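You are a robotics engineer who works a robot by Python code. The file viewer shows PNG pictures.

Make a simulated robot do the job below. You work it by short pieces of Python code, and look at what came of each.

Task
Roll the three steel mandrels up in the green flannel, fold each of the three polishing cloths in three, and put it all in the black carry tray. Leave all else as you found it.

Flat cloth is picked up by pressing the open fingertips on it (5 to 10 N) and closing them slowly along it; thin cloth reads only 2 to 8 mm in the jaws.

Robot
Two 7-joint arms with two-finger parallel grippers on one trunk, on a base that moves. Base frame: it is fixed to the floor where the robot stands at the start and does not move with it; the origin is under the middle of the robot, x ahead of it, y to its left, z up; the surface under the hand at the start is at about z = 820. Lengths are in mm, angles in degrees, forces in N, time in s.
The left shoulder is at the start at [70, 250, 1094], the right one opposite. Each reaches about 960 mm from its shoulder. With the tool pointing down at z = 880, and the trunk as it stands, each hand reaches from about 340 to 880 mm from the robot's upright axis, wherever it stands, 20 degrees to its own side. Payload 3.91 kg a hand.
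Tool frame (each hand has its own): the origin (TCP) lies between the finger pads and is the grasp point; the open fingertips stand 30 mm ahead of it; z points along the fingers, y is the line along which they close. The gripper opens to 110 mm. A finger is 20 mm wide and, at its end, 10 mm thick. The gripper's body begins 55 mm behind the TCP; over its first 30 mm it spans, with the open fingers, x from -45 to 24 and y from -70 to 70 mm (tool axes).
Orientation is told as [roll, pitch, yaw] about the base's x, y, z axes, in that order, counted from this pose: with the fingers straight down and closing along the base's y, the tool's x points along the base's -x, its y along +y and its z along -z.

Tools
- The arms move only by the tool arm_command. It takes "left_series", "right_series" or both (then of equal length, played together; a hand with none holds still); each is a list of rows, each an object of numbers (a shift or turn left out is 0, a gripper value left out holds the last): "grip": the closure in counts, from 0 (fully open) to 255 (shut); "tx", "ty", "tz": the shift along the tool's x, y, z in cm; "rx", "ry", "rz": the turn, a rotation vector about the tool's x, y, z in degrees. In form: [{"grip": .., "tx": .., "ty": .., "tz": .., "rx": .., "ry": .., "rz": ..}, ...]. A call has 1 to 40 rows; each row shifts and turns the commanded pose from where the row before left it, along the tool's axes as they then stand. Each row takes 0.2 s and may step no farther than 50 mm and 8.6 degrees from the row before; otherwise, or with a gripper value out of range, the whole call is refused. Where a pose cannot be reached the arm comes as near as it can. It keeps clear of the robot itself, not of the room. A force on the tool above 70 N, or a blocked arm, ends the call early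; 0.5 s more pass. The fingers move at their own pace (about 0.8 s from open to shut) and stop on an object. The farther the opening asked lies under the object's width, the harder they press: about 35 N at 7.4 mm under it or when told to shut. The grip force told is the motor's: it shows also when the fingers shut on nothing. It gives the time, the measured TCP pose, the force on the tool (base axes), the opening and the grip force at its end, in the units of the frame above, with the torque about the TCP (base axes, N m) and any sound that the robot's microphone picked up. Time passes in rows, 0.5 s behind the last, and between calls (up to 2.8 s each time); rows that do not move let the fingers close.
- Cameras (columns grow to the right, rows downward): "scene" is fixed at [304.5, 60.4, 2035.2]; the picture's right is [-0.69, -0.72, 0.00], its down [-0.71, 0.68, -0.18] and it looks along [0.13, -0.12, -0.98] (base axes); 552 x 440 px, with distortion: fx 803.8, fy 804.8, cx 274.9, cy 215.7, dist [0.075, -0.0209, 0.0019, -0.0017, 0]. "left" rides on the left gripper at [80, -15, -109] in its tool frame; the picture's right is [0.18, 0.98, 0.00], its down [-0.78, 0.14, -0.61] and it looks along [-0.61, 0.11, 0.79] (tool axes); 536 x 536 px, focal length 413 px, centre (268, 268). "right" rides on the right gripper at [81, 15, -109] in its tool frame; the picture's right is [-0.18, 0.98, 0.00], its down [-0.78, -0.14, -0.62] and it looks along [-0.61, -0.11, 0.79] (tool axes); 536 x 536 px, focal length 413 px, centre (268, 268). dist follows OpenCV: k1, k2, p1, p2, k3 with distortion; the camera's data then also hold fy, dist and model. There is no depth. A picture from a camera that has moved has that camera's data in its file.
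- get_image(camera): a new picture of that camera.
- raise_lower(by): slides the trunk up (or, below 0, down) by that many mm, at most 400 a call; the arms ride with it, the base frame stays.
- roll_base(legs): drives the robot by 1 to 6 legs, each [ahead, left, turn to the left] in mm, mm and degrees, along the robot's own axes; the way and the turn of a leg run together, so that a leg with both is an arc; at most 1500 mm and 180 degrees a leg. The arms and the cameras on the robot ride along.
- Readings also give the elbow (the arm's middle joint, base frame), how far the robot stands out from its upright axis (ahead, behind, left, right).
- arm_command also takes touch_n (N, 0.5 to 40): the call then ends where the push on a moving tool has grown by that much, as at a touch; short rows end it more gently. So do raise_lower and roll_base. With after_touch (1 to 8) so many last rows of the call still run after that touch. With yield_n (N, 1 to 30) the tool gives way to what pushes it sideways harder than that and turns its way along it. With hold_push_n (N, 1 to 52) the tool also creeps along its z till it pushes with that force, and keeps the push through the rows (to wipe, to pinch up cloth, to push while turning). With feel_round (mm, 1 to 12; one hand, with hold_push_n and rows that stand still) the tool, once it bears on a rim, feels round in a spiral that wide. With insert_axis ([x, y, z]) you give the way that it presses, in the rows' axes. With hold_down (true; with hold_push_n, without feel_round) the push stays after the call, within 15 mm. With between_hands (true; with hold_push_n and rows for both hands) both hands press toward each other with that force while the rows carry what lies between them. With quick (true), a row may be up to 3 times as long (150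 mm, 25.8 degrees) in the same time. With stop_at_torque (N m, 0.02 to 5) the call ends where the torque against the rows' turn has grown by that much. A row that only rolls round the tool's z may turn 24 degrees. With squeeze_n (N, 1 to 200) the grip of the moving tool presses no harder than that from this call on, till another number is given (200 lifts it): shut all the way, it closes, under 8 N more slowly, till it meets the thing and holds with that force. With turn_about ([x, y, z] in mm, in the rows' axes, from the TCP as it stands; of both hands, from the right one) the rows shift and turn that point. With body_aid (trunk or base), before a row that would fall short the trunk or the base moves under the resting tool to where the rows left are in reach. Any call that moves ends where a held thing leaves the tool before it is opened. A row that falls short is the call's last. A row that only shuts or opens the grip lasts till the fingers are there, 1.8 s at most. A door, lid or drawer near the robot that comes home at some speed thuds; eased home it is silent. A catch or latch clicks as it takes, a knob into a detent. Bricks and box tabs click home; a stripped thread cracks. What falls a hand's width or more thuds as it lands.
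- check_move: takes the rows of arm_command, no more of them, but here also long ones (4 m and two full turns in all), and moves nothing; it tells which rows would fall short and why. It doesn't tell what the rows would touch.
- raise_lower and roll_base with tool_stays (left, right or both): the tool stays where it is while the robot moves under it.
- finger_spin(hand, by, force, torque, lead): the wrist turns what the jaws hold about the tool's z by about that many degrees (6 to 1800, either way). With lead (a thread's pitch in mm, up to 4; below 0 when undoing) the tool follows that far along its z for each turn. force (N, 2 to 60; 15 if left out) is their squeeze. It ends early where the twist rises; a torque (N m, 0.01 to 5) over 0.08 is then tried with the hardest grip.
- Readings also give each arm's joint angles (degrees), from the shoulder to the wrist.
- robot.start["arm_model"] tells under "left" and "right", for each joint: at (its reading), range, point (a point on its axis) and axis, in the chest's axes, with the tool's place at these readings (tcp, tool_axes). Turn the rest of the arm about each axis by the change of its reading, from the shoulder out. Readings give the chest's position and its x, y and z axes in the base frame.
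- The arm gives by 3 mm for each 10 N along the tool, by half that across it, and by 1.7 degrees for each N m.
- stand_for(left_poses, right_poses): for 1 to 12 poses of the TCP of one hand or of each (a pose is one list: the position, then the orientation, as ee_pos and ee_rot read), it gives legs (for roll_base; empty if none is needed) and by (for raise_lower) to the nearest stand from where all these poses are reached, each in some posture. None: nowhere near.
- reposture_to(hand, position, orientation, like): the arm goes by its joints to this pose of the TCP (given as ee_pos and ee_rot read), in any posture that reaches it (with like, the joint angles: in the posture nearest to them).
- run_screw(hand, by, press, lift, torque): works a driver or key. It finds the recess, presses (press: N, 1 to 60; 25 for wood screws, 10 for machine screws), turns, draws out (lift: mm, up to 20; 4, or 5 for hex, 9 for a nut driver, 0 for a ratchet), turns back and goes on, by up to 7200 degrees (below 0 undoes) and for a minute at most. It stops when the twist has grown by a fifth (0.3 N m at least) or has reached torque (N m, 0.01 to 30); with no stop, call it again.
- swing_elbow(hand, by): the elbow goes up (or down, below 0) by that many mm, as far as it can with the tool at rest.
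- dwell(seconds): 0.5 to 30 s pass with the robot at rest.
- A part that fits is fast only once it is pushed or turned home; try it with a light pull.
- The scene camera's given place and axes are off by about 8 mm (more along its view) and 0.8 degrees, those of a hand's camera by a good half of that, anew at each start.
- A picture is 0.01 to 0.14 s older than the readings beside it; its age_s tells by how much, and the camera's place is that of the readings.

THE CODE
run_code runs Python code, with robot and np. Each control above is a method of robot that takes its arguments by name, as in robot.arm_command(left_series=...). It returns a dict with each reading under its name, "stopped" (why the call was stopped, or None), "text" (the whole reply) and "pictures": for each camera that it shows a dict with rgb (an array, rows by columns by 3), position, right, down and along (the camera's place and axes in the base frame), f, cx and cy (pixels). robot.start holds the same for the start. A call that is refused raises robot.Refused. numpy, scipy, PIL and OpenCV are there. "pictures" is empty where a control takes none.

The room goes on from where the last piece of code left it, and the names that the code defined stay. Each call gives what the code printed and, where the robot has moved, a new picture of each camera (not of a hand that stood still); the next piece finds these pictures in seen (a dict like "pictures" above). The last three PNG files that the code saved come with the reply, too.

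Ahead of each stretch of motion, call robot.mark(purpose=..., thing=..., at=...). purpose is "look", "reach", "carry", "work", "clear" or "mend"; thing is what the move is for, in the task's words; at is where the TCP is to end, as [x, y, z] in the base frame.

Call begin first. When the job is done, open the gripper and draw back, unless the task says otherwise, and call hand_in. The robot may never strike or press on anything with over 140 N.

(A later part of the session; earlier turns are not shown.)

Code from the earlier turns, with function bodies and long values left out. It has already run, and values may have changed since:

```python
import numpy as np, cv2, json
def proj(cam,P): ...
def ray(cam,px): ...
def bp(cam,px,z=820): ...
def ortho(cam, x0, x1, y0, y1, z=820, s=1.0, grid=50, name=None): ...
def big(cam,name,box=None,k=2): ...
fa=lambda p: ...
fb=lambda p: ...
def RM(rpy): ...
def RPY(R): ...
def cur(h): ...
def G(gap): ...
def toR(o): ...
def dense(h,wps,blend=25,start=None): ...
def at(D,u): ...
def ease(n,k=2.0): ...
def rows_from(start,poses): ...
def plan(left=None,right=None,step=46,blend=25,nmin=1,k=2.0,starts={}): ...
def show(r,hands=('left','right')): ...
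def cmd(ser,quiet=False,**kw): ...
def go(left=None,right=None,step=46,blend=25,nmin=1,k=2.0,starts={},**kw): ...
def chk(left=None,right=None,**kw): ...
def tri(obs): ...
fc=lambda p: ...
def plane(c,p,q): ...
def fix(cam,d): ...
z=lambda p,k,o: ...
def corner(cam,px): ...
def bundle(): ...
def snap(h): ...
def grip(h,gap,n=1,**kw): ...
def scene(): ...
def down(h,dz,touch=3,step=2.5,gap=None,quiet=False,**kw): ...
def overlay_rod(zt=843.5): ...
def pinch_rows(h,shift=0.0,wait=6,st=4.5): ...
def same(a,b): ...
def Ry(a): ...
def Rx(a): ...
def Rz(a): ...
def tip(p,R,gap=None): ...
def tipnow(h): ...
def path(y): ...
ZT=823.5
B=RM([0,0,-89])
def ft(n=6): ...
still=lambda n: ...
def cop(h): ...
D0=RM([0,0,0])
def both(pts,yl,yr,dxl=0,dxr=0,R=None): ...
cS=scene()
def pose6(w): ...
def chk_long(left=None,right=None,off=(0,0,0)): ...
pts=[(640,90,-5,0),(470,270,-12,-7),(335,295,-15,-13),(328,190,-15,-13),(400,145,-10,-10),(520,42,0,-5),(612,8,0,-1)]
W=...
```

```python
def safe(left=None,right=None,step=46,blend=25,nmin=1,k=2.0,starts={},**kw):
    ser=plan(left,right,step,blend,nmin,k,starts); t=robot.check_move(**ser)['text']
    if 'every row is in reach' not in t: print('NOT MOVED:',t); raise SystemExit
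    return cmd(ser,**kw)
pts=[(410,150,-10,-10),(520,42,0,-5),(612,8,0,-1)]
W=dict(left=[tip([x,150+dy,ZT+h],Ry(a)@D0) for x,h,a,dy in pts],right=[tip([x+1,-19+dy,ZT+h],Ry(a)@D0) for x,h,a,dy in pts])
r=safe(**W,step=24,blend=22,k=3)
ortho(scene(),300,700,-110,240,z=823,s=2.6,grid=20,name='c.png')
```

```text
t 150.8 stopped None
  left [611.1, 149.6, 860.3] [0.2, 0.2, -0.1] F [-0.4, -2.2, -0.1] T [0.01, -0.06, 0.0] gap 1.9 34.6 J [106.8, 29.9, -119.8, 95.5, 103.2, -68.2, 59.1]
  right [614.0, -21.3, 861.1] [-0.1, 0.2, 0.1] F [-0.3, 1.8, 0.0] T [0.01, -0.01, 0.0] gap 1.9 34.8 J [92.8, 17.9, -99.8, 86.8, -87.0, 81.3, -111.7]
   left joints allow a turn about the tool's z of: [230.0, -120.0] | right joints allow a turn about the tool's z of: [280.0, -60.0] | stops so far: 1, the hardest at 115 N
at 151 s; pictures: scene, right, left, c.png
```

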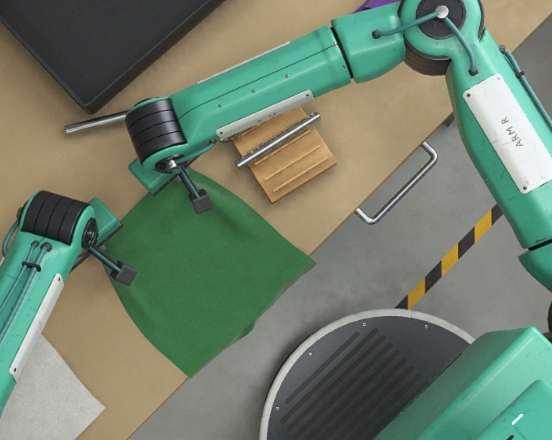

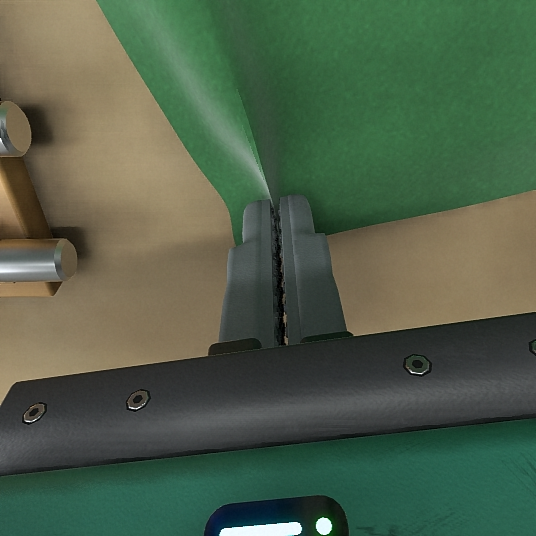

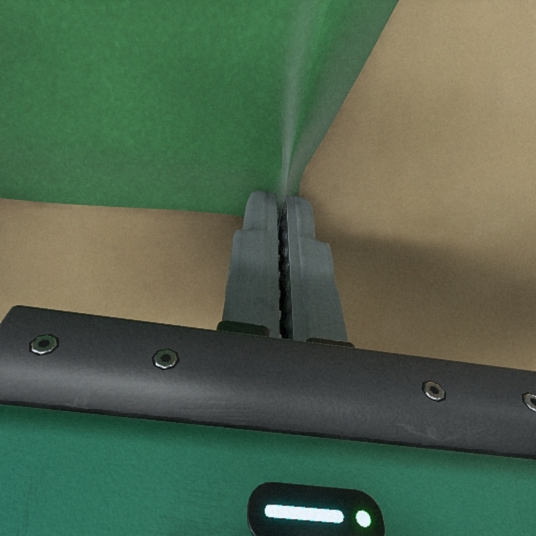

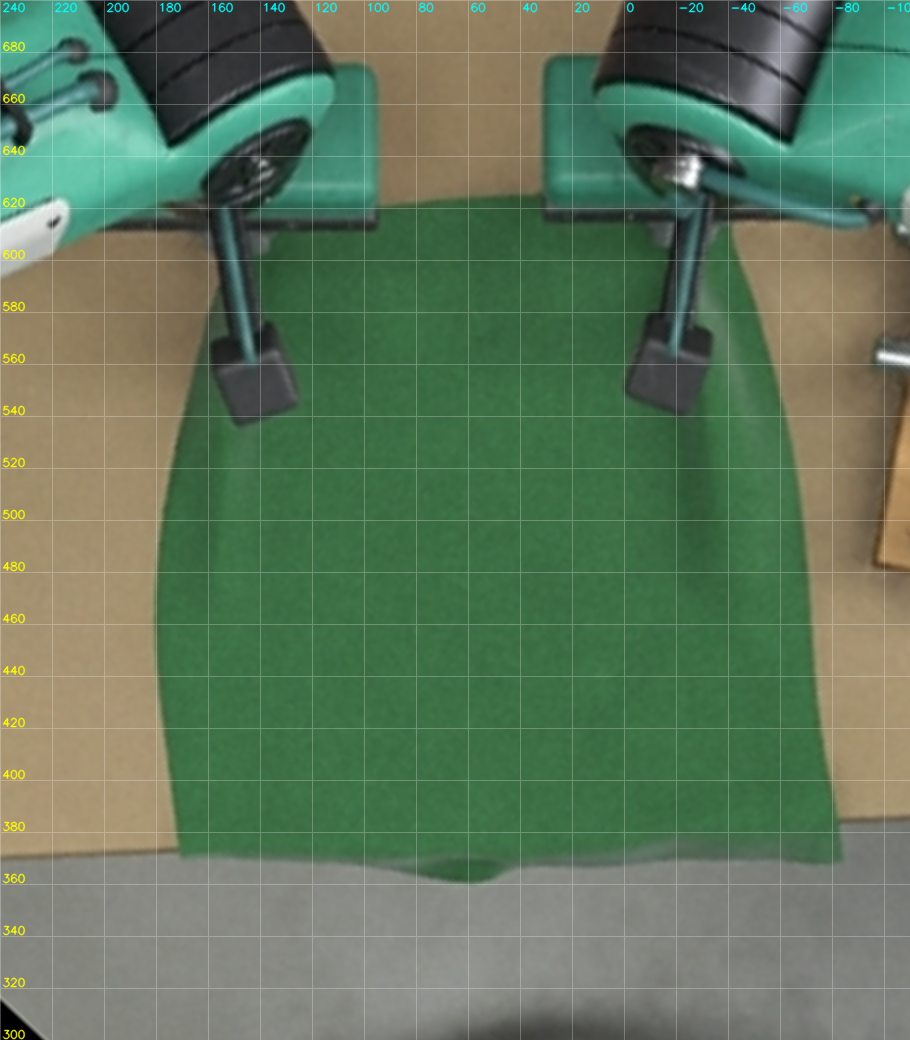

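```python
r=safe(left=[tip([631,149.5,ZT+5],D0)],right=[tip([634,-19.5,ZT+5],D0)],step=6,k=1)
ortho(scene(),320,680,-110,240,z=823,s=2.8,grid=20,name='c.png')
```

```text
t 153.0 stopped None
  left [632.0, 150.0, 858.7] [0.2, 0.2, -0.1] F [-0.4, -0.8, -0.2] T [0.01, -0.04, 0.01] gap 1.9 34.8 J [105.4, 28.7, -119.0, 91.1, 103.8, -69.1, 56.3]
  right [635.3, -20.2, 858.5] [-0.2, -0.4, -0.3] F [0.0, 0.8, 0.0] T [-0.04, 0.04, 0.01] gap 1.9 34.8 J [92.3, 16.5, -99.7, 82.5, -87.3, 81.2, -114.1]
   left joints allow a turn about the tool's z of: [230.0, -120.0] | right joints allow a turn about the tool's z of: [290.0, -50.0] | stops so far: 1, the hardest at 115 N
at 153 s; pictures: scene, right, left, c.png
```

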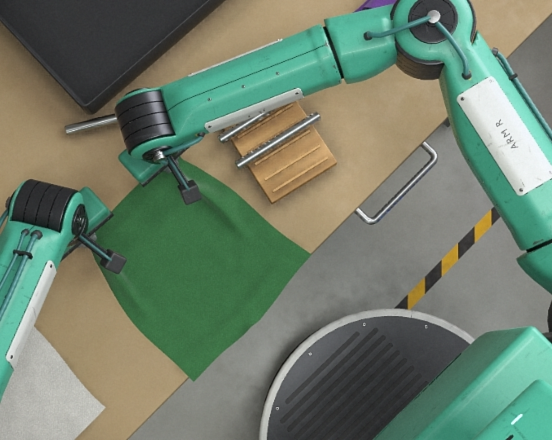

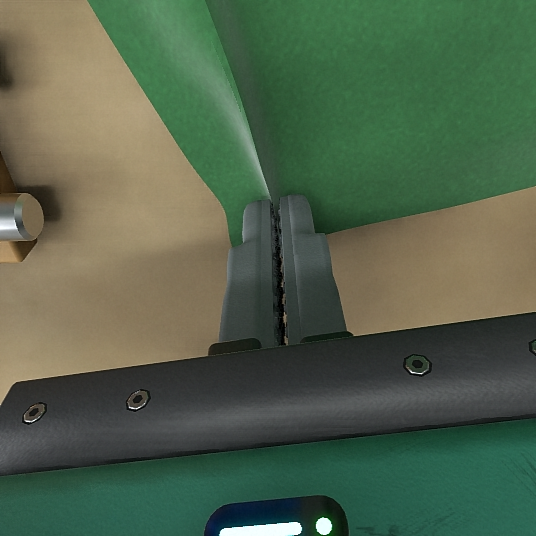

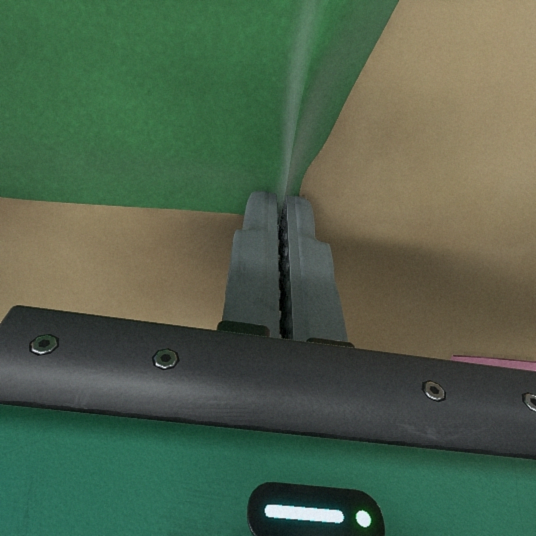

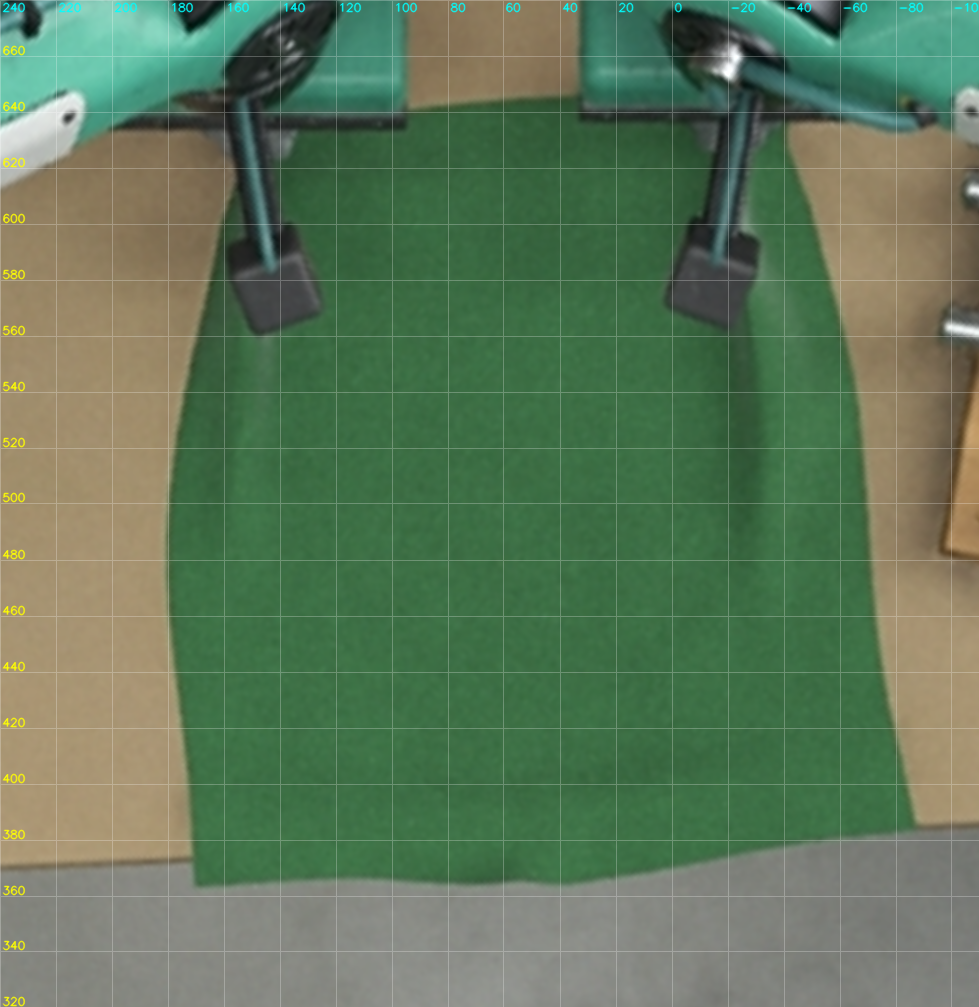

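```python
r=safe(left=[tip([625,150,ZT+1.5],D0)],right=[tip([622,-19.5,ZT+3],Rx(-0.4)@D0)],step=4,k=1)
ortho(scene(),320,680,-110,240,z=823,s=2.8,grid=20,name='c.png')
```

```text
t 154.4 stopped None
  left [625.0, 149.9, 855.2] [-0.1, -0.2, 0.0] F [0.4, -0.8, 1.0] T [0.03, -0.03, 0.0] gap 1.9 35.8 J [105.4, 29.4, -119.1, 92.8, 102.9, -68.1, 57.5]
  right [621.7, -19.5, 856.8] [-0.6, -0.1, 0.2] F [0.4, -0.1, 0.3] T [0.04, 0.0, 0.01] gap 1.9 35.1 J [92.3, 17.0, -99.9, 85.0, -87.5, 81.4, -112.6]
   left joints allow a turn about the tool's z of: [230.0, -120.0] | right joints allow a turn about the tool's z of: [300.0, -50.0] | stops so far: 1, the hardest at 115 N
at 154 s; pictures: scene, right, left, c.png
```

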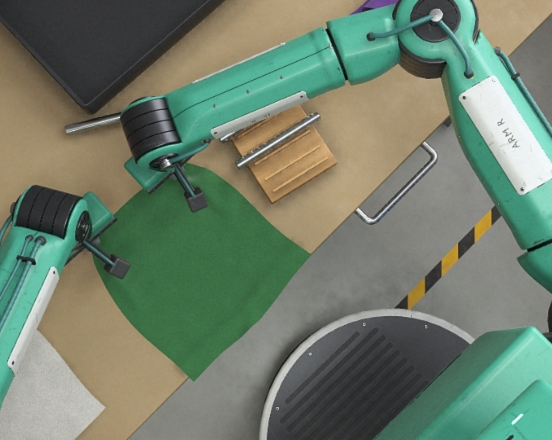

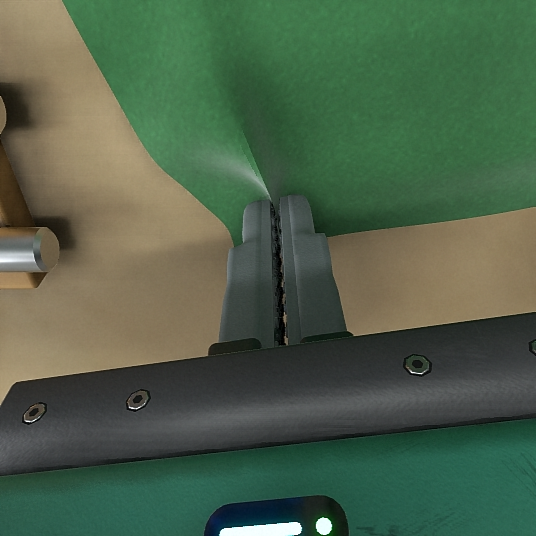

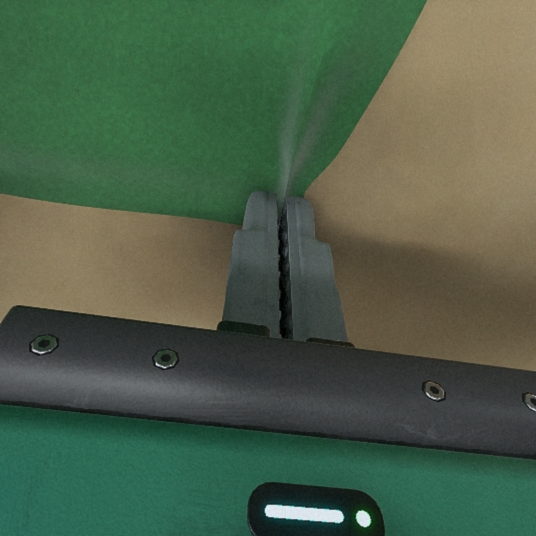

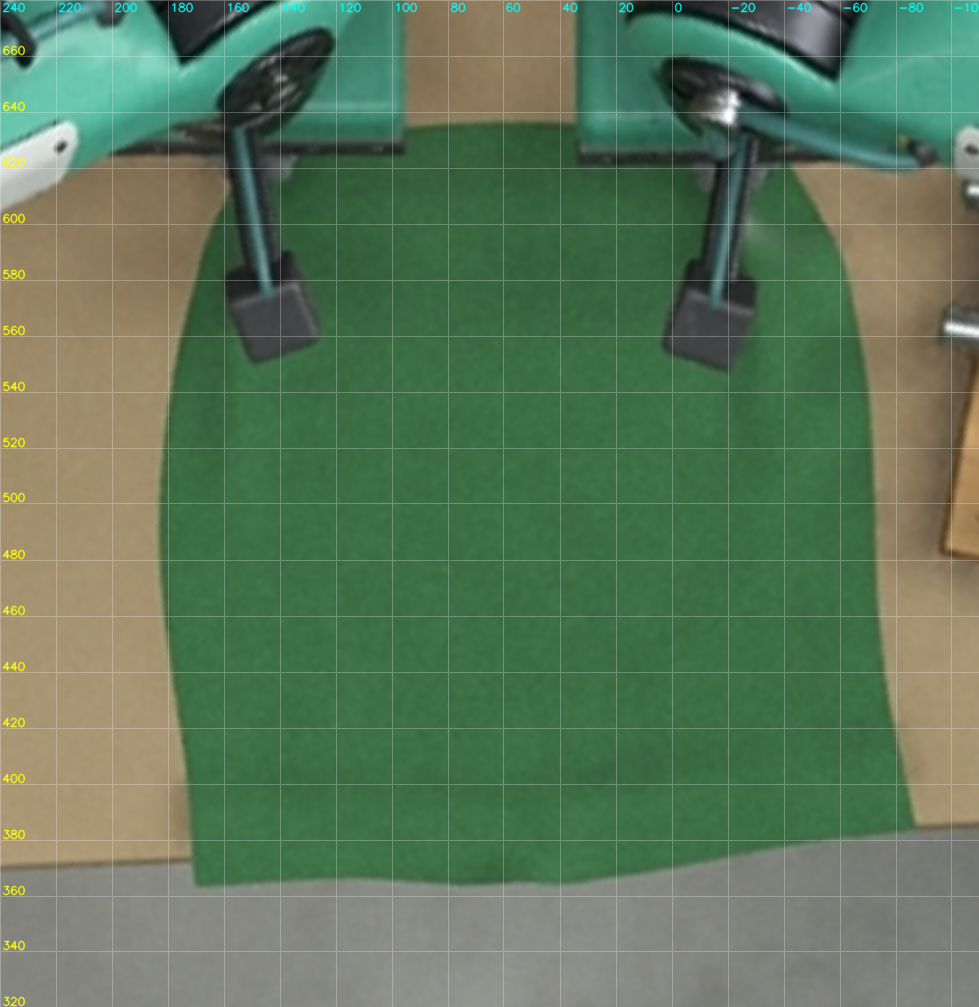

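```python
def spread_rows(h,to=38,shift=0.0,wait=3):
    g=2; rows=still(wait)
    for x in np.linspace(14,to,5):
        rows.append(dict(grip=G(x),ty=-shift*(x-g)/20)); g=x
    return rows+still(1)
robot.mark(purpose='clear',thing='far corners of the green flannel',at=[622,-35,880])
r=cmd(same(spread_rows('left',38,-0.9),spread_rows('right',38,0.8)),hold_push_n=4)
robot.mark(purpose='reach',thing='near edge of the green flannel',at=[425,30,862])
pl,_=cur('left');pr,_=cur('right')
r=safe(left=[(pl+[0,0,35],D0,38),([560,270,950],RM([0,0,-30]),38)],right=[(pr+[0,0,35],D0,38),([440,28,890],D0,100),([428,30,864],Rx(-0.3)@D0,100)],step=40,blend=18)
ortho(scene(),320,680,-110,240,z=823,s=2.8,grid=20,name='c.png')
```

```text
t 156.6 stopped None
  left [624.3, 165.3, 852.5] [-0.3, -0.3, 0.0] F [-0.6, -3.1, 3.9] T [-0.05, -0.03, 0.01] gap 38.2 0.1 J [105.1, 31.3, -119.3, 93.4, 102.2, -68.0, 56.5]
  right [621.5, -32.6, 854.3] [-0.2, 0.2, 0.2] F [-0.3, 3.0, 4.3] T [0.01, 0.04, 0.01] gap 37.2 0.1 J [92.0, 18.8, -99.9, 85.8, -87.5, 81.1, -113.5]
   left joints allow a turn about the tool's z of: [230.0, -120.0] | right joints allow a turn about the tool's z of: [300.0, -50.0] | stops so far: 1, the hardest at 115 N
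t 158.7 stopped None
  left [559.9, 269.5, 948.7] [0.5, 0.3, -29.9] F [-0.6, -0.3, -0.3] T [0.02, -0.08, 0.0] gap 38.2 0.1 J [116.0, 50.0, -116.2, 107.5, 103.6, -80.1, 22.6]
  right [428.2, 29.0, 861.6] [-0.6, -0.1, 0.1] F [0.5, 0.1, -0.3] T [0.0, 0.07, 0.01] gap 100.0 0.0 J [94.4, 14.7, -100.2, 114.1, -90.0, 80.6, -81.1]
   left joints allow a turn about the tool's z of: [190.0, -150.0] | right joints allow a turn about the tool's z of: [250.0, -90.0] | stops so far: 1, the hardest at 115 N
at 159 s; pictures: scene, right, left, c.png
```

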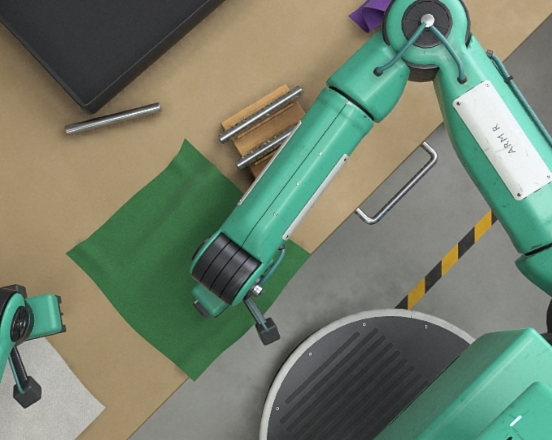

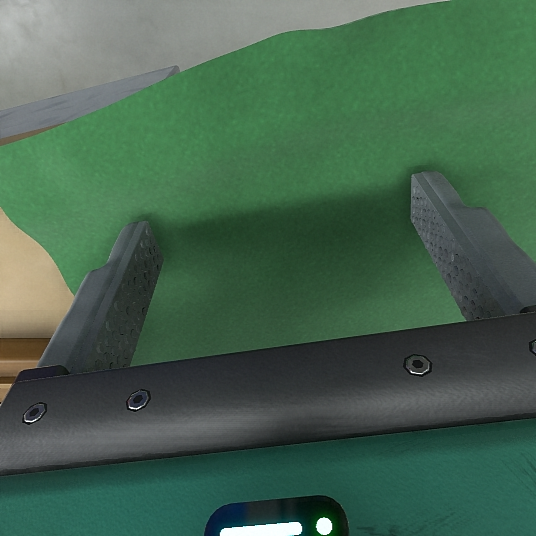

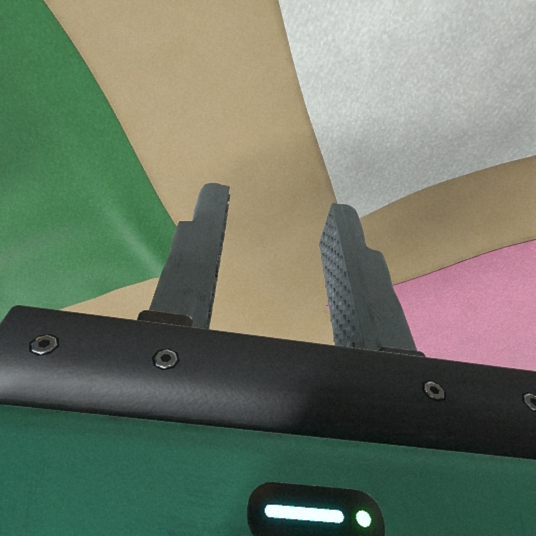

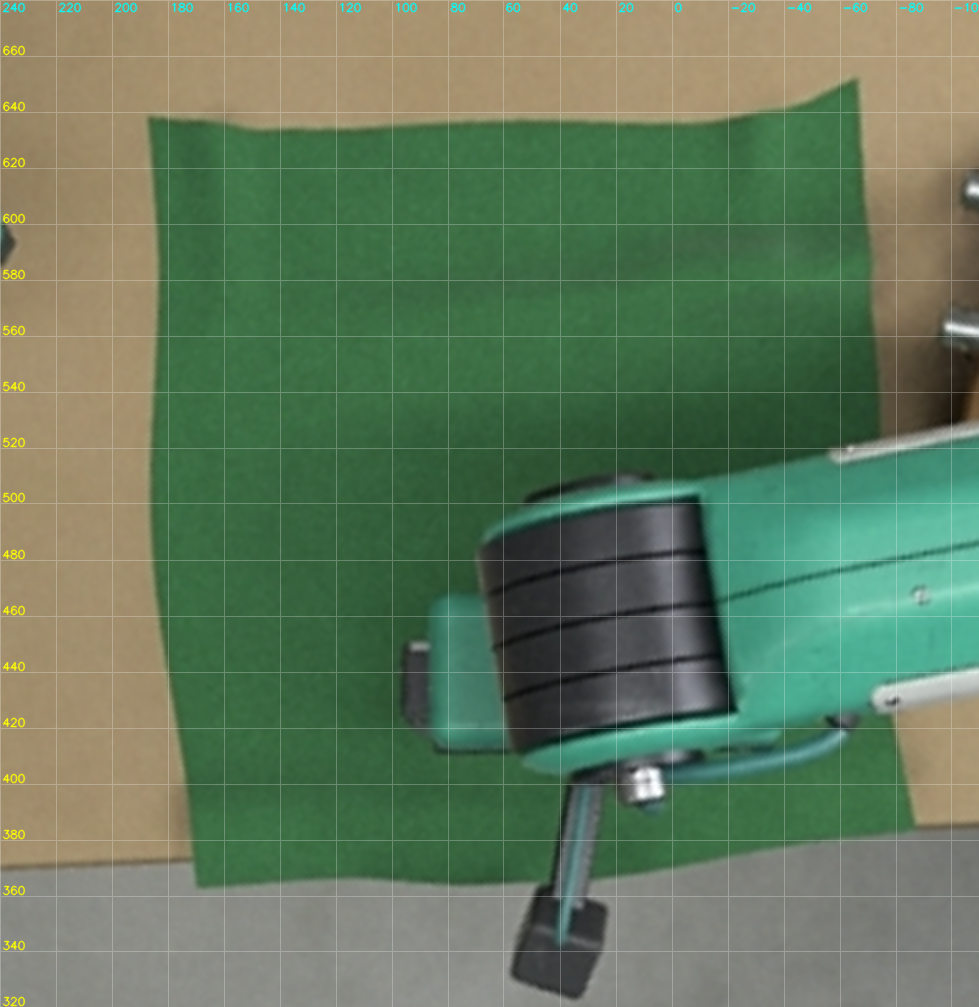

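```python
robot.mark(purpose='work',thing='green flannel',at=[421,29,854])
r=cmd(dict(right_series=[dict(rx=-0.4)]+still(4)+[dict(tx=0.26)]*3+still(1)),hold_push_n=6)
print(cop('right'))
ortho(scene(),320,680,-110,240,z=823,s=2.8,grid=20,name='c.png')
```

```text
t 160.9 stopped None
  right [421.6, 29.9, 852.5] [-0.4, -0.3, 0.3] F [2.7, -1.3, 6.9] T [-0.2, 0.01, 0.05] gap 100.0 0.0 J [93.6, 14.5, -100.8, 115.0, -91.5, 80.0, -80.0]
   right joints allow a turn about the tool's z of: [250.0, -90.0] | stops so far: 1, the hardest at 115 N
-23.095538255849412
at 161 s; pictures: scene, right, c.png
```

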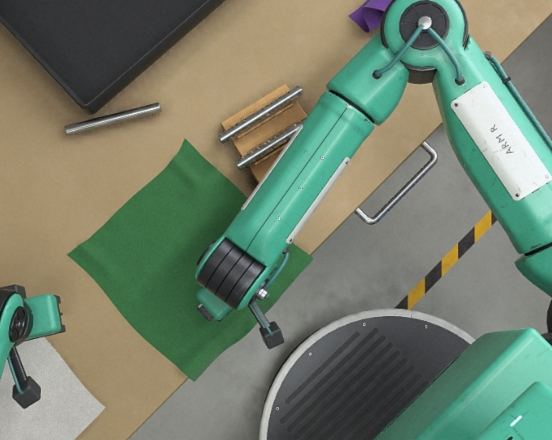

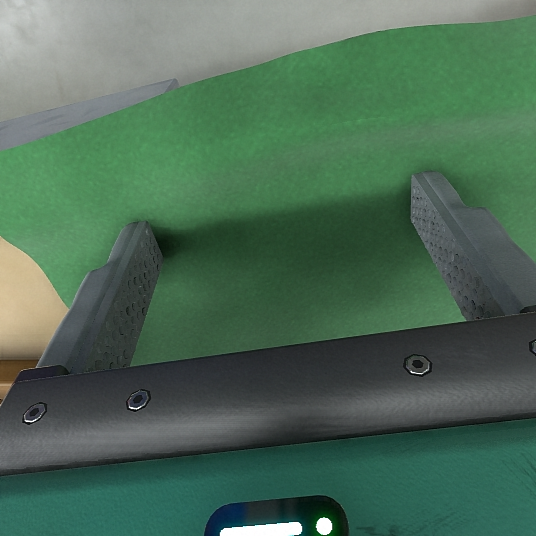

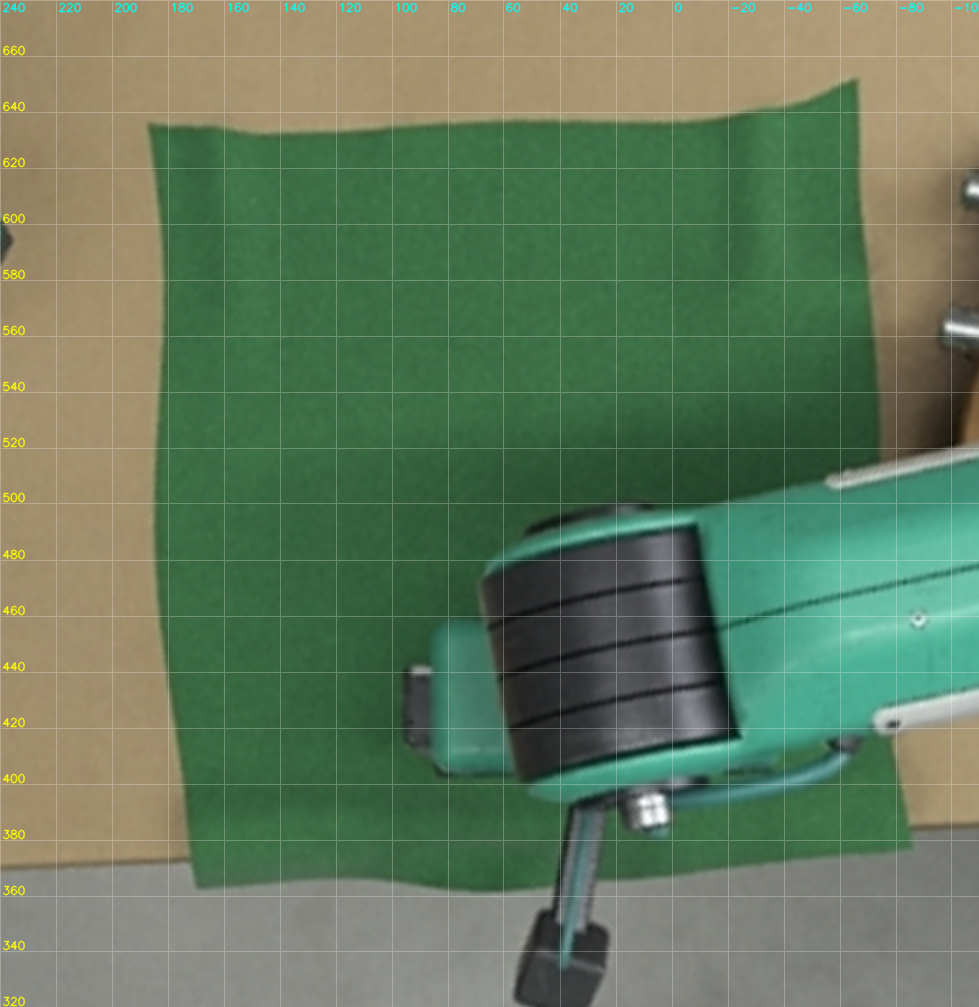

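```python
robot.mark(purpose='mend',thing='stray steel mandrel',at=[747,-10,856])
p,_=cur('right')
r=safe(right=[(p+[5,0,45],D0,100),([730,-10,945],RM([0,0,-110]),24),([746,-10,915],RM([0,0,-117]),24)],step=46,blend=20)
c=snap('right')
ortho(c,680,840,-100,90,z=829.5,s=5,grid=10,name='a.png')
ortho(c,680,840,-100,90,z=865,s=5,grid=10,name='b.png')
```

```text
t 164.9 stopped None
  right [744.8, -12.4, 911.0] [-0.2, 0.1, -117.5] F [0.3, 0.0, -0.1] T [-0.01, 0.04, 0.01] gap 25.9 0.1 J [95.4, 5.0, -99.5, 51.6, -80.1, 86.1, -16.7]
   right joints allow a turn about the tool's z of: [190.0, -150.0] | stops so far: 1, the hardest at 115 N
at 165 s; pictures: scene, right, a.png, b.png
```

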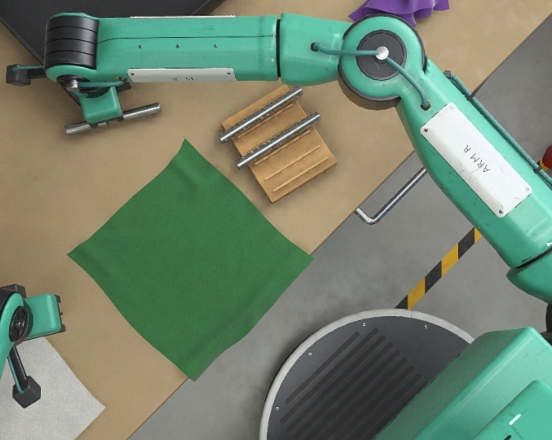

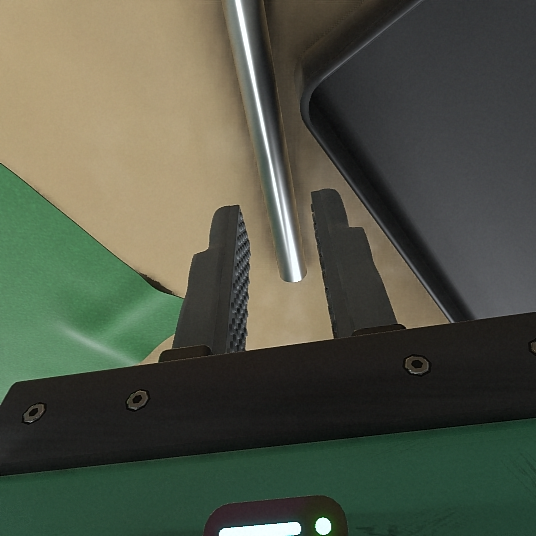

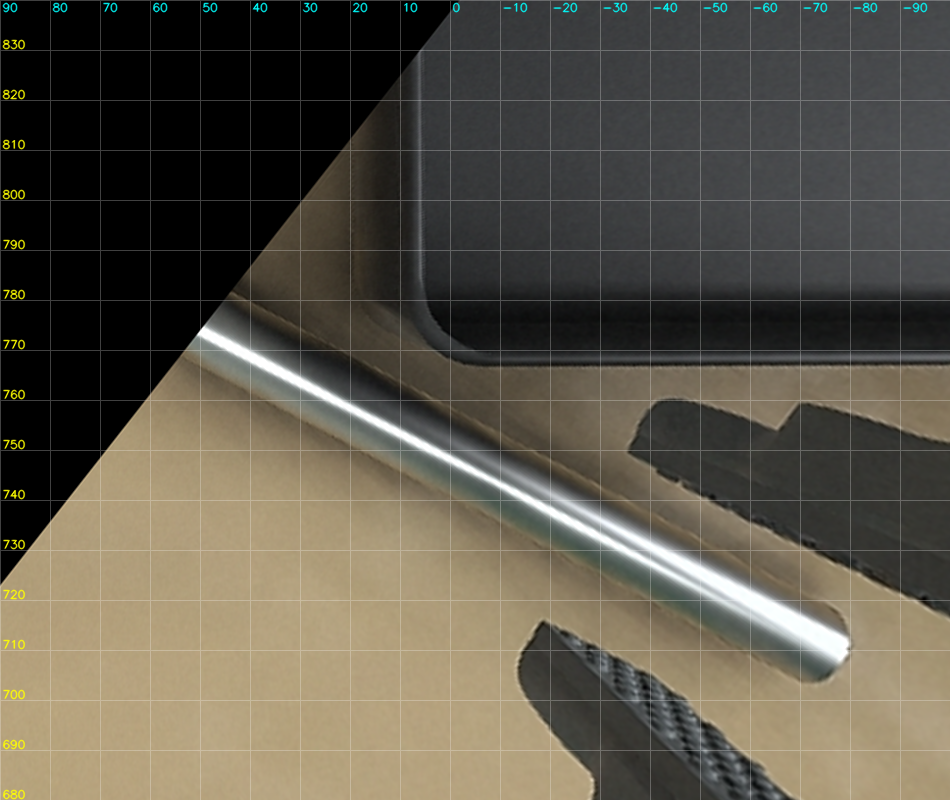

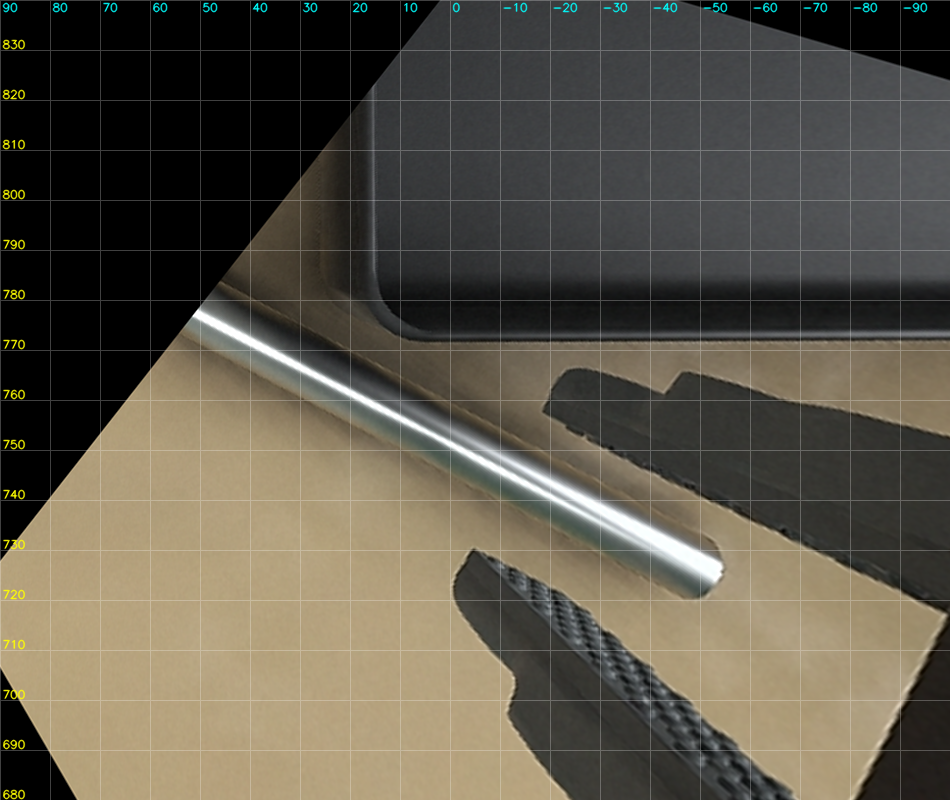

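```python
RC=RM([0,0,-117.5])@Rx(-6)
rc=np.array([743.0,-12.2,829.5])
r=safe(right=[(rc-52*RC[:,2],RC,22)],step=12,k=1)
r=cmd(dict(right_series=[dict(tz=0.3)]*11),touch_n=3)
c=snap('right'); big(c,'a.png',(130,0,430,330),3)
```

```text
t 165.9 stopped None
  right [738.1, -9.3, 881.0] [5.8, 0.0, -117.4] F [0.2, 0.0, -0.4] T [0.01, 0.02, 0.0] gap 22.9 0.0 J [94.8, 6.2, -102.6, 58.3, -85.4, 80.9, -10.9]
   right joints allow a turn about the tool's z of: [180.0, -160.0] | stops so far: 1, the hardest at 115 N
t 168.5 stopped stopped in row 10 (right hand): the force on the tool changed by as much as was asked; the commanded pose now lies on the row's line, as far along as the tool got
  right [740.8, -10.9, 855.9] [5.7, 0.0, -117.4] F [0.8, 0.3, 0.3] T [0.04, 0.05, -0.01] gap 22.9 0.1 J [92.7, 5.9, -103.3, 57.1, -86.4, 79.3, -11.4]
   right joints allow a turn about the tool's z of: [180.0, -160.0] | stops so far: 1, the hardest at 115 N | stopped in row 10 (right hand): the force on the tool changed by as much as was asked; the commanded pose now lies on the row's line, as far along as the tool got
at 169 s; pictures: scene, right, a.png
```

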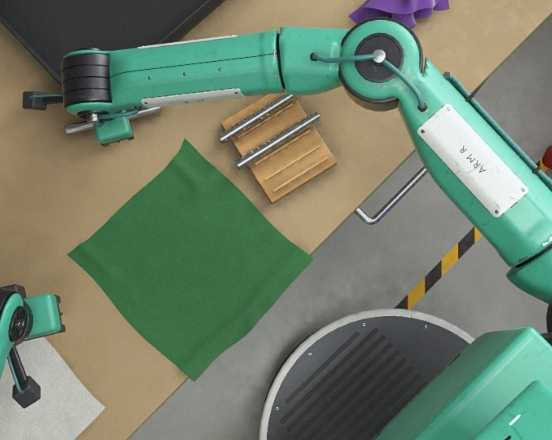

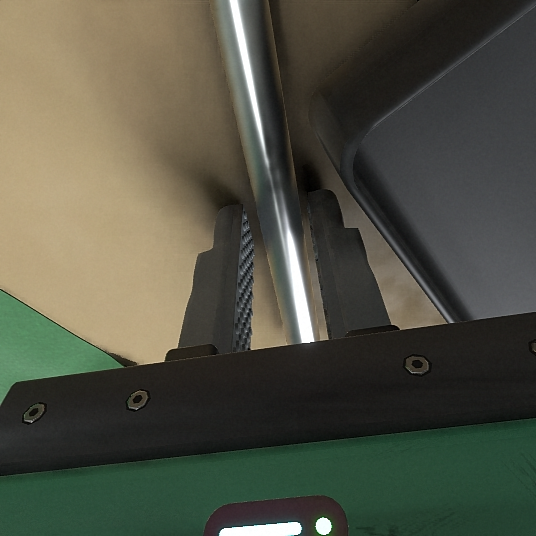

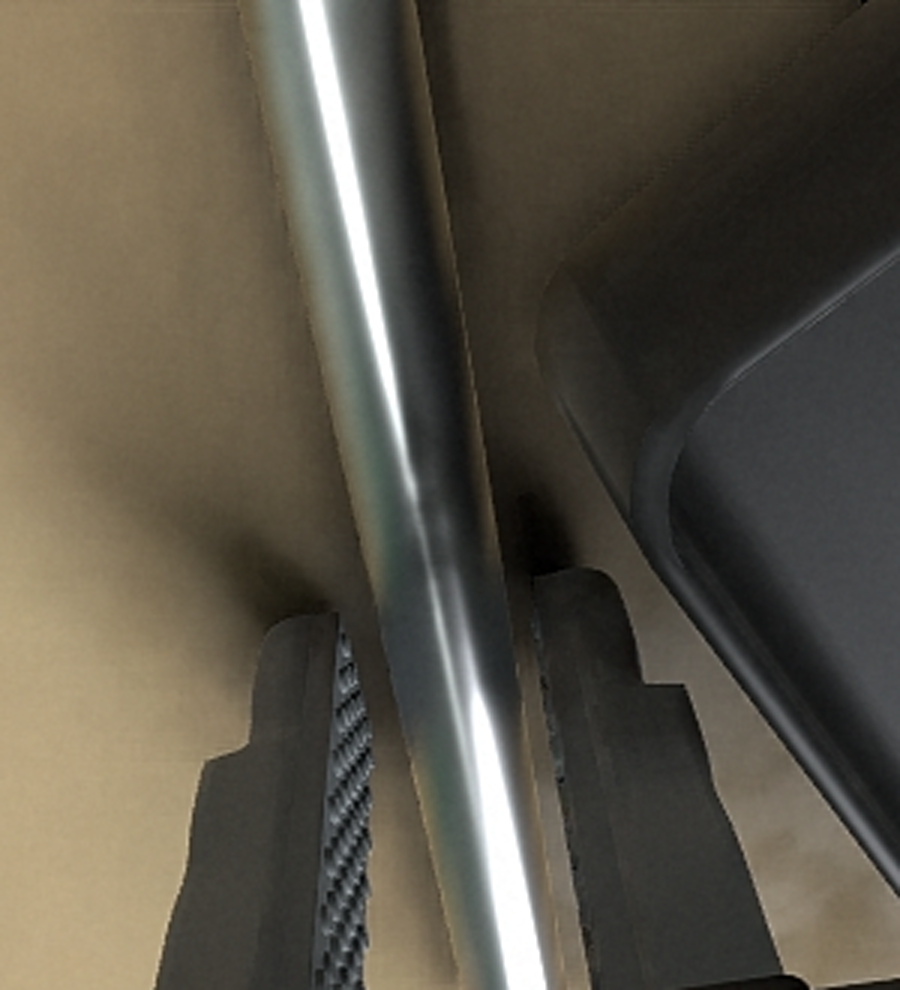

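```python
r=grip('right',0,n=2)
assert 13<r['right_finger_gap']<18
p,R=cur('right')
YF=-86.8
robot.mark(purpose='carry',thing='steel mandrel',at=[478,41,857])
r=cmd(dict(right_series=[dict(tz=-0.15),dict(tz=-0.3),dict(tz=-0.4),dict(tz=0.0)]))
assert r['right_finger_gap']>13
r=safe(right=[([715,-2,882],RM([0,0,-113])),([495,38,882],RM([0,0,YF])),([478,41.5,870],RM([0,0,YF]))],step=22,blend=16,k=5)
ortho(scene(),320,680,-110,240,z=831,s=2.8,grid=20,name='c.png')
```

```text
t 169.3 stopped None
  right [741.5, -11.3, 856.2] [5.8, -0.1, -117.5] F [1.5, -0.9, 0.9] T [-0.02, 0.03, -0.03] gap 15.2 34.7 J [92.8, 5.8, -103.3, 56.9, -86.4, 79.3, -11.4]
   right joints allow a turn about the tool's z of: [180.0, -160.0] | stops so far: 1, the hardest at 115 N
t 170.6 stopped None
  right [739.7, -10.7, 864.2] [5.7, -0.1, -117.4] F [0.5, -0.1, -2.9] T [-0.01, 0.07, -0.01] gap 15.2 35.2 J [93.4, 6.0, -103.0, 57.5, -86.1, 80.0, -11.2]
   right joints allow a turn about the tool's z of: [180.0, -160.0] | stops so far: 1, the hardest at 115 N
t 174.5 stopped None
  right [478.5, 41.6, 869.8] [0.0, 0.1, -86.6] F [0.4, -0.1, -2.8] T [0.0, 0.05, 0.0] gap 15.2 35.0 J [96.3, 13.5, -100.9, 105.6, -86.8, 79.2, -2.1]
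   right joints allow a turn about the tool's z of: [170.0, -170.0] | stops so far: 1, the hardest at 115 N
at 175 s; pictures: scene, right, c.png
```

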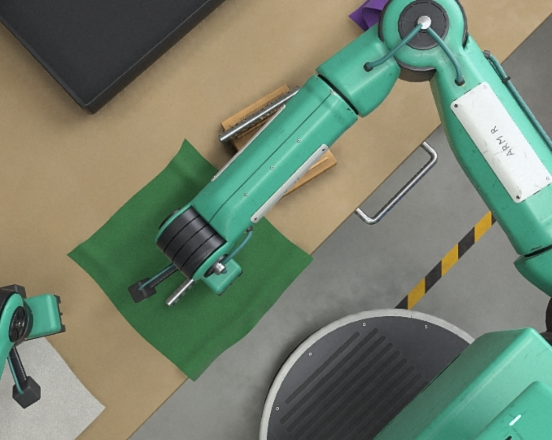

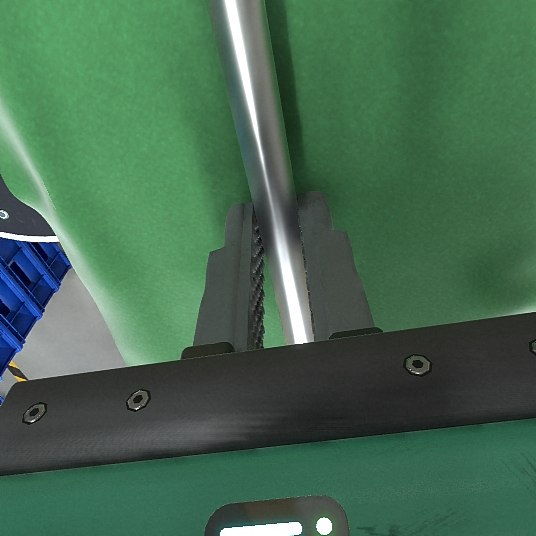

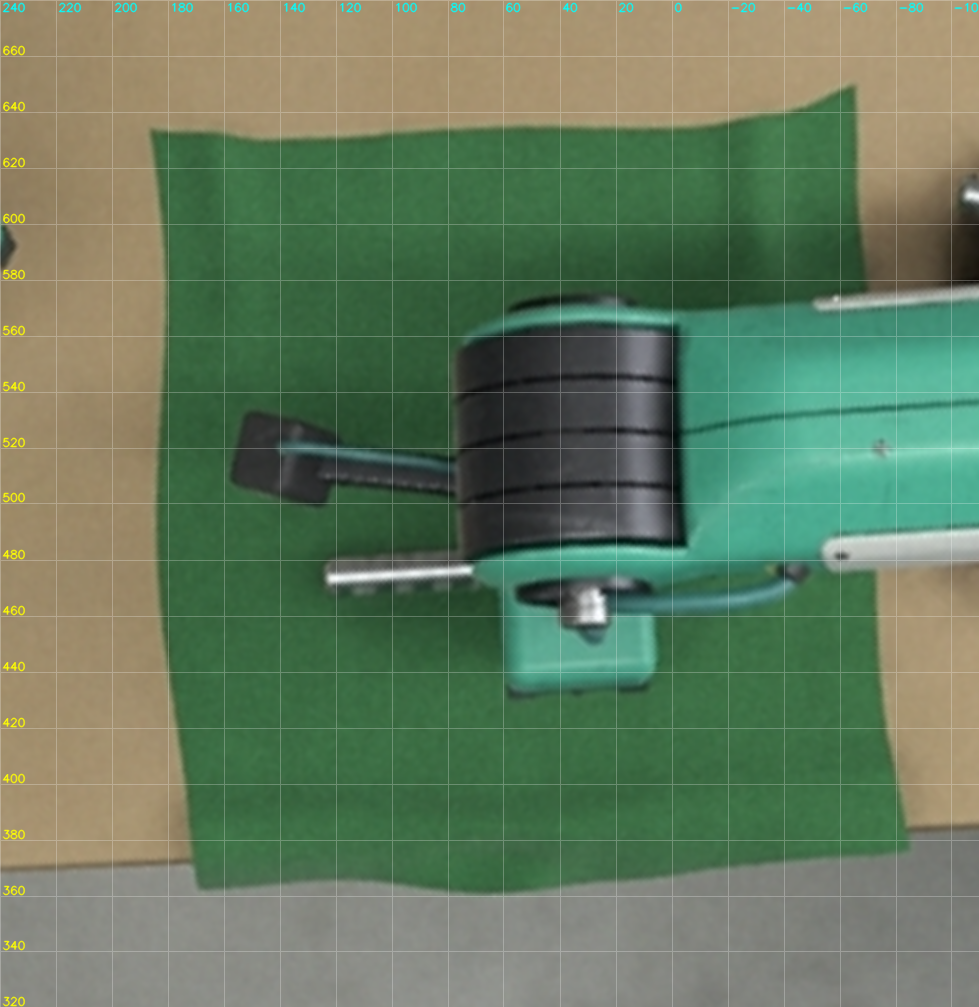

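```python
r=go(right=[([477.5,45.5,864],[0,0,YF]),([477.5,45.5,853],[0,0,YF])],step=3,k=1,blend=3,touch_n=3)
assert r['right_ee_pos'][2]<861
robot.mark(purpose='clear',thing='steel mandrel',at=[477.5,45.5,900])
r=grip('right',22.5,quiet=True)
robot.mark(purpose='reach',thing='steel mandrel on the rack',at=[546,-166.4,874])
r=safe(right=[([477.5,45.5,905],[0,0,YF]),([545,-150,915],[0,0,-99.8]),([546,-166.4,889],[0,0,-99.8])],step=44,blend=22)
overlay_rod()
```

```text
t 176.6 stopped stopped in row 7 (right hand): the force on the tool changed by as much as was asked; the commanded pose now lies on the row's line, as far along as the tool got
  right [477.3, 45.5, 854.9] [0.0, 0.0, -86.7] F [0.3, 0.0, -2.5] T [-0.04, 0.06, 0.0] gap 15.2 35.0 J [95.1, 12.7, -101.7, 105.0, -88.1, 78.4, -1.7]
   right joints allow a turn about the tool's z of: [170.0, -170.0] | stops so far: 1, the hardest at 115 N | stopped in row 7 (right hand): the force on the tool changed by as much as was asked; the commanded pose now lies on the row's line, as far along as the tool got
t 179.6 stopped None
  right [546.2, -166.8, 889.6] [0.4, 0.0, -99.5] F [0.5, -0.3, -0.4] T [0.05, 0.06, 0.0] gap 22.2 0.0 J [98.2, 41.1, -101.6, 109.4, -86.8, 81.9, -12.9]
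   right joints allow a turn about the tool's z of: [180.0, -150.0] | stops so far: 1, the hardest at 115 N
at 180 s; pictures: scene, right, a.png
```

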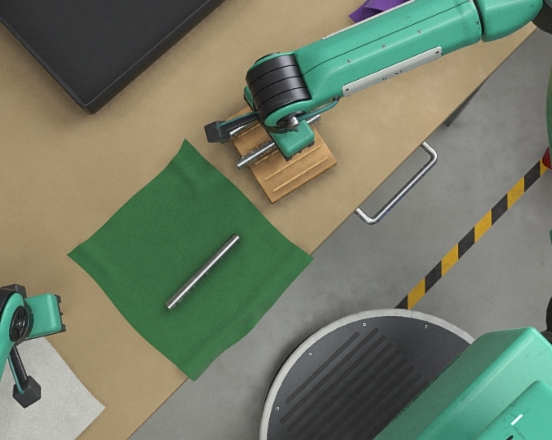

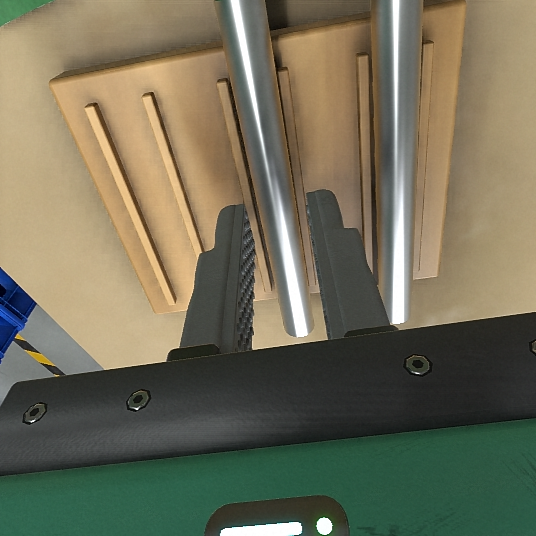

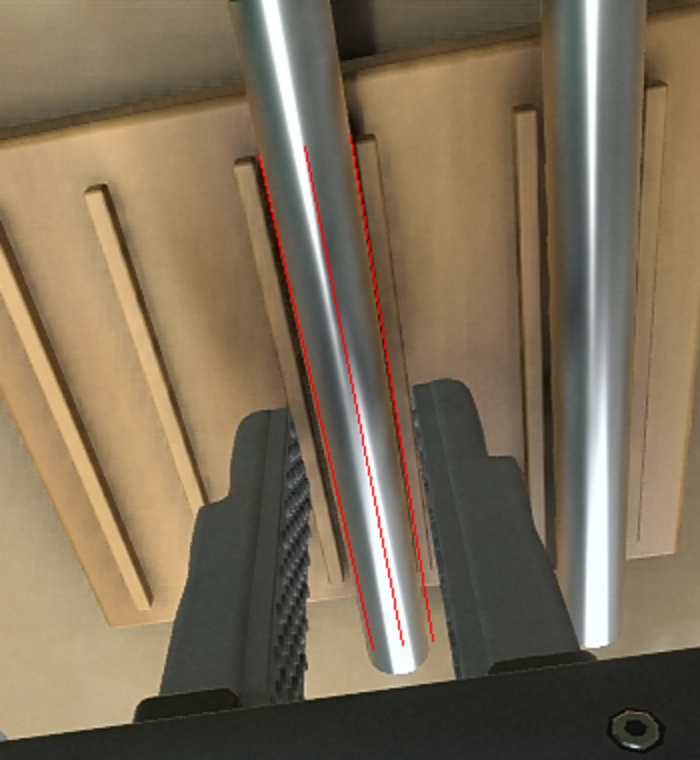

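```python
def rack_to_flannel(xy):
    r=down('right',19,touch=3,step=3,quiet=True); print(r['right_ee_pos'])
    assert 871<r['right_ee_pos'][2]<876
    r=grip('right',0,n=2,quiet=True); assert 13<r['right_finger_gap']<18
    robot.mark(purpose='carry',thing='steel mandrel',at=[*xy,858])
    p,R=cur('right')
    r=safe(right=[(p+[0,0,22],R),([xy[0]+6,xy[1]-16,893],RM([0,0,YF])),([*xy,872],RM([0,0,YF]))],step=26,blend=16,k=5)
    assert r['right_finger_gap']>13
    p,R=cur('right')
    r=go(right=[([*xy,866],[0,0,YF]),([*xy,854],[0,0,YF])],step=3,k=1,blend=3,touch_n=3)
    return r
r=rack_to_flannel((447,51.3))
```

```text
[546.1, -166.7, 873.5]
t 185.9 stopped None
  right [447.5, 52.1, 872.5] [0.2, 0.0, -86.7] F [0.0, 0.1, -2.7] T [-0.02, 0.0, 0.0] gap 15.4 34.6 J [95.2, 12.1, -99.2, 109.2, -88.3, 80.7, 3.4]
   right joints allow a turn about the tool's z of: [170.0, -170.0] | stops so far: 1, the hardest at 115 N
t 187.7 stopped stopped in row 7 (right hand): the force on the tool changed by as much as was asked; the commanded pose now lies on the row's line, as far along as the tool got
  right [447.3, 50.9, 860.2] [-0.2, 0.3, -86.7] F [0.2, -0.5, -2.3] T [0.06, 0.02, 0.0] gap 15.4 35.0 J [94.0, 12.3, -99.9, 109.0, -89.2, 79.8, 3.1]
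   right joints allow a turn about the tool's z of: [170.0, -170.0] | stops so far: 1, the hardest at 115 N | stopped in row 7 (right hand): the force on the tool changed by as much as was asked; the commanded pose now lies on the row's line, as far along as the tool got
at 188 s; pictures: scene, right
```

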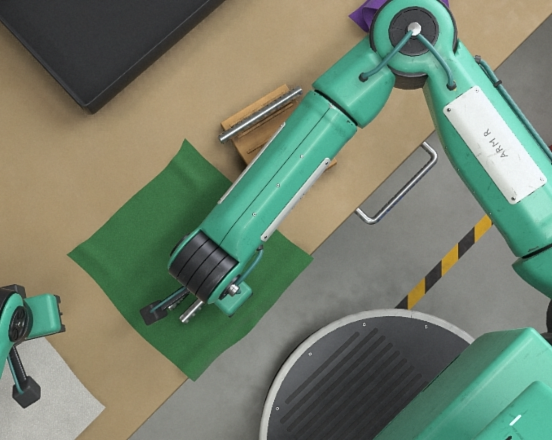

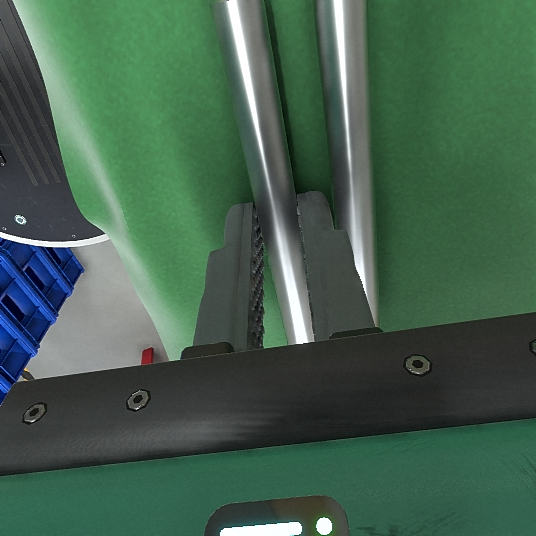

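```python
robot.mark(purpose='clear',thing='steel mandrel',at=[447,51,900])
r=grip('right',21.5,quiet=True)
robot.mark(purpose='reach',thing='steel mandrel on the rack',at=[594,-174.7,874])
r=safe(right=[([447.3,51,905],[0,0,YF]),([592,-158,915],[0,0,-100.2]),([594,-174.7,889],[0,0,-100.2])],step=44,blend=22)
overlay_rod()
```

```text
t 191.5 stopped None
  right [591.7, -175.1, 890.8] [0.1, -0.3, -100.5] F [0.4, 0.0, -0.2] T [0.0, 0.07, 0.01] gap 21.4 0.0 J [96.0, 39.1, -99.2, 100.7, -86.8, 84.0, -18.4]
   right joints allow a turn about the tool's z of: [190.0, -150.0] | stops so far: 1, the hardest at 115 N
at 191 s; pictures: scene, right, a.png
```

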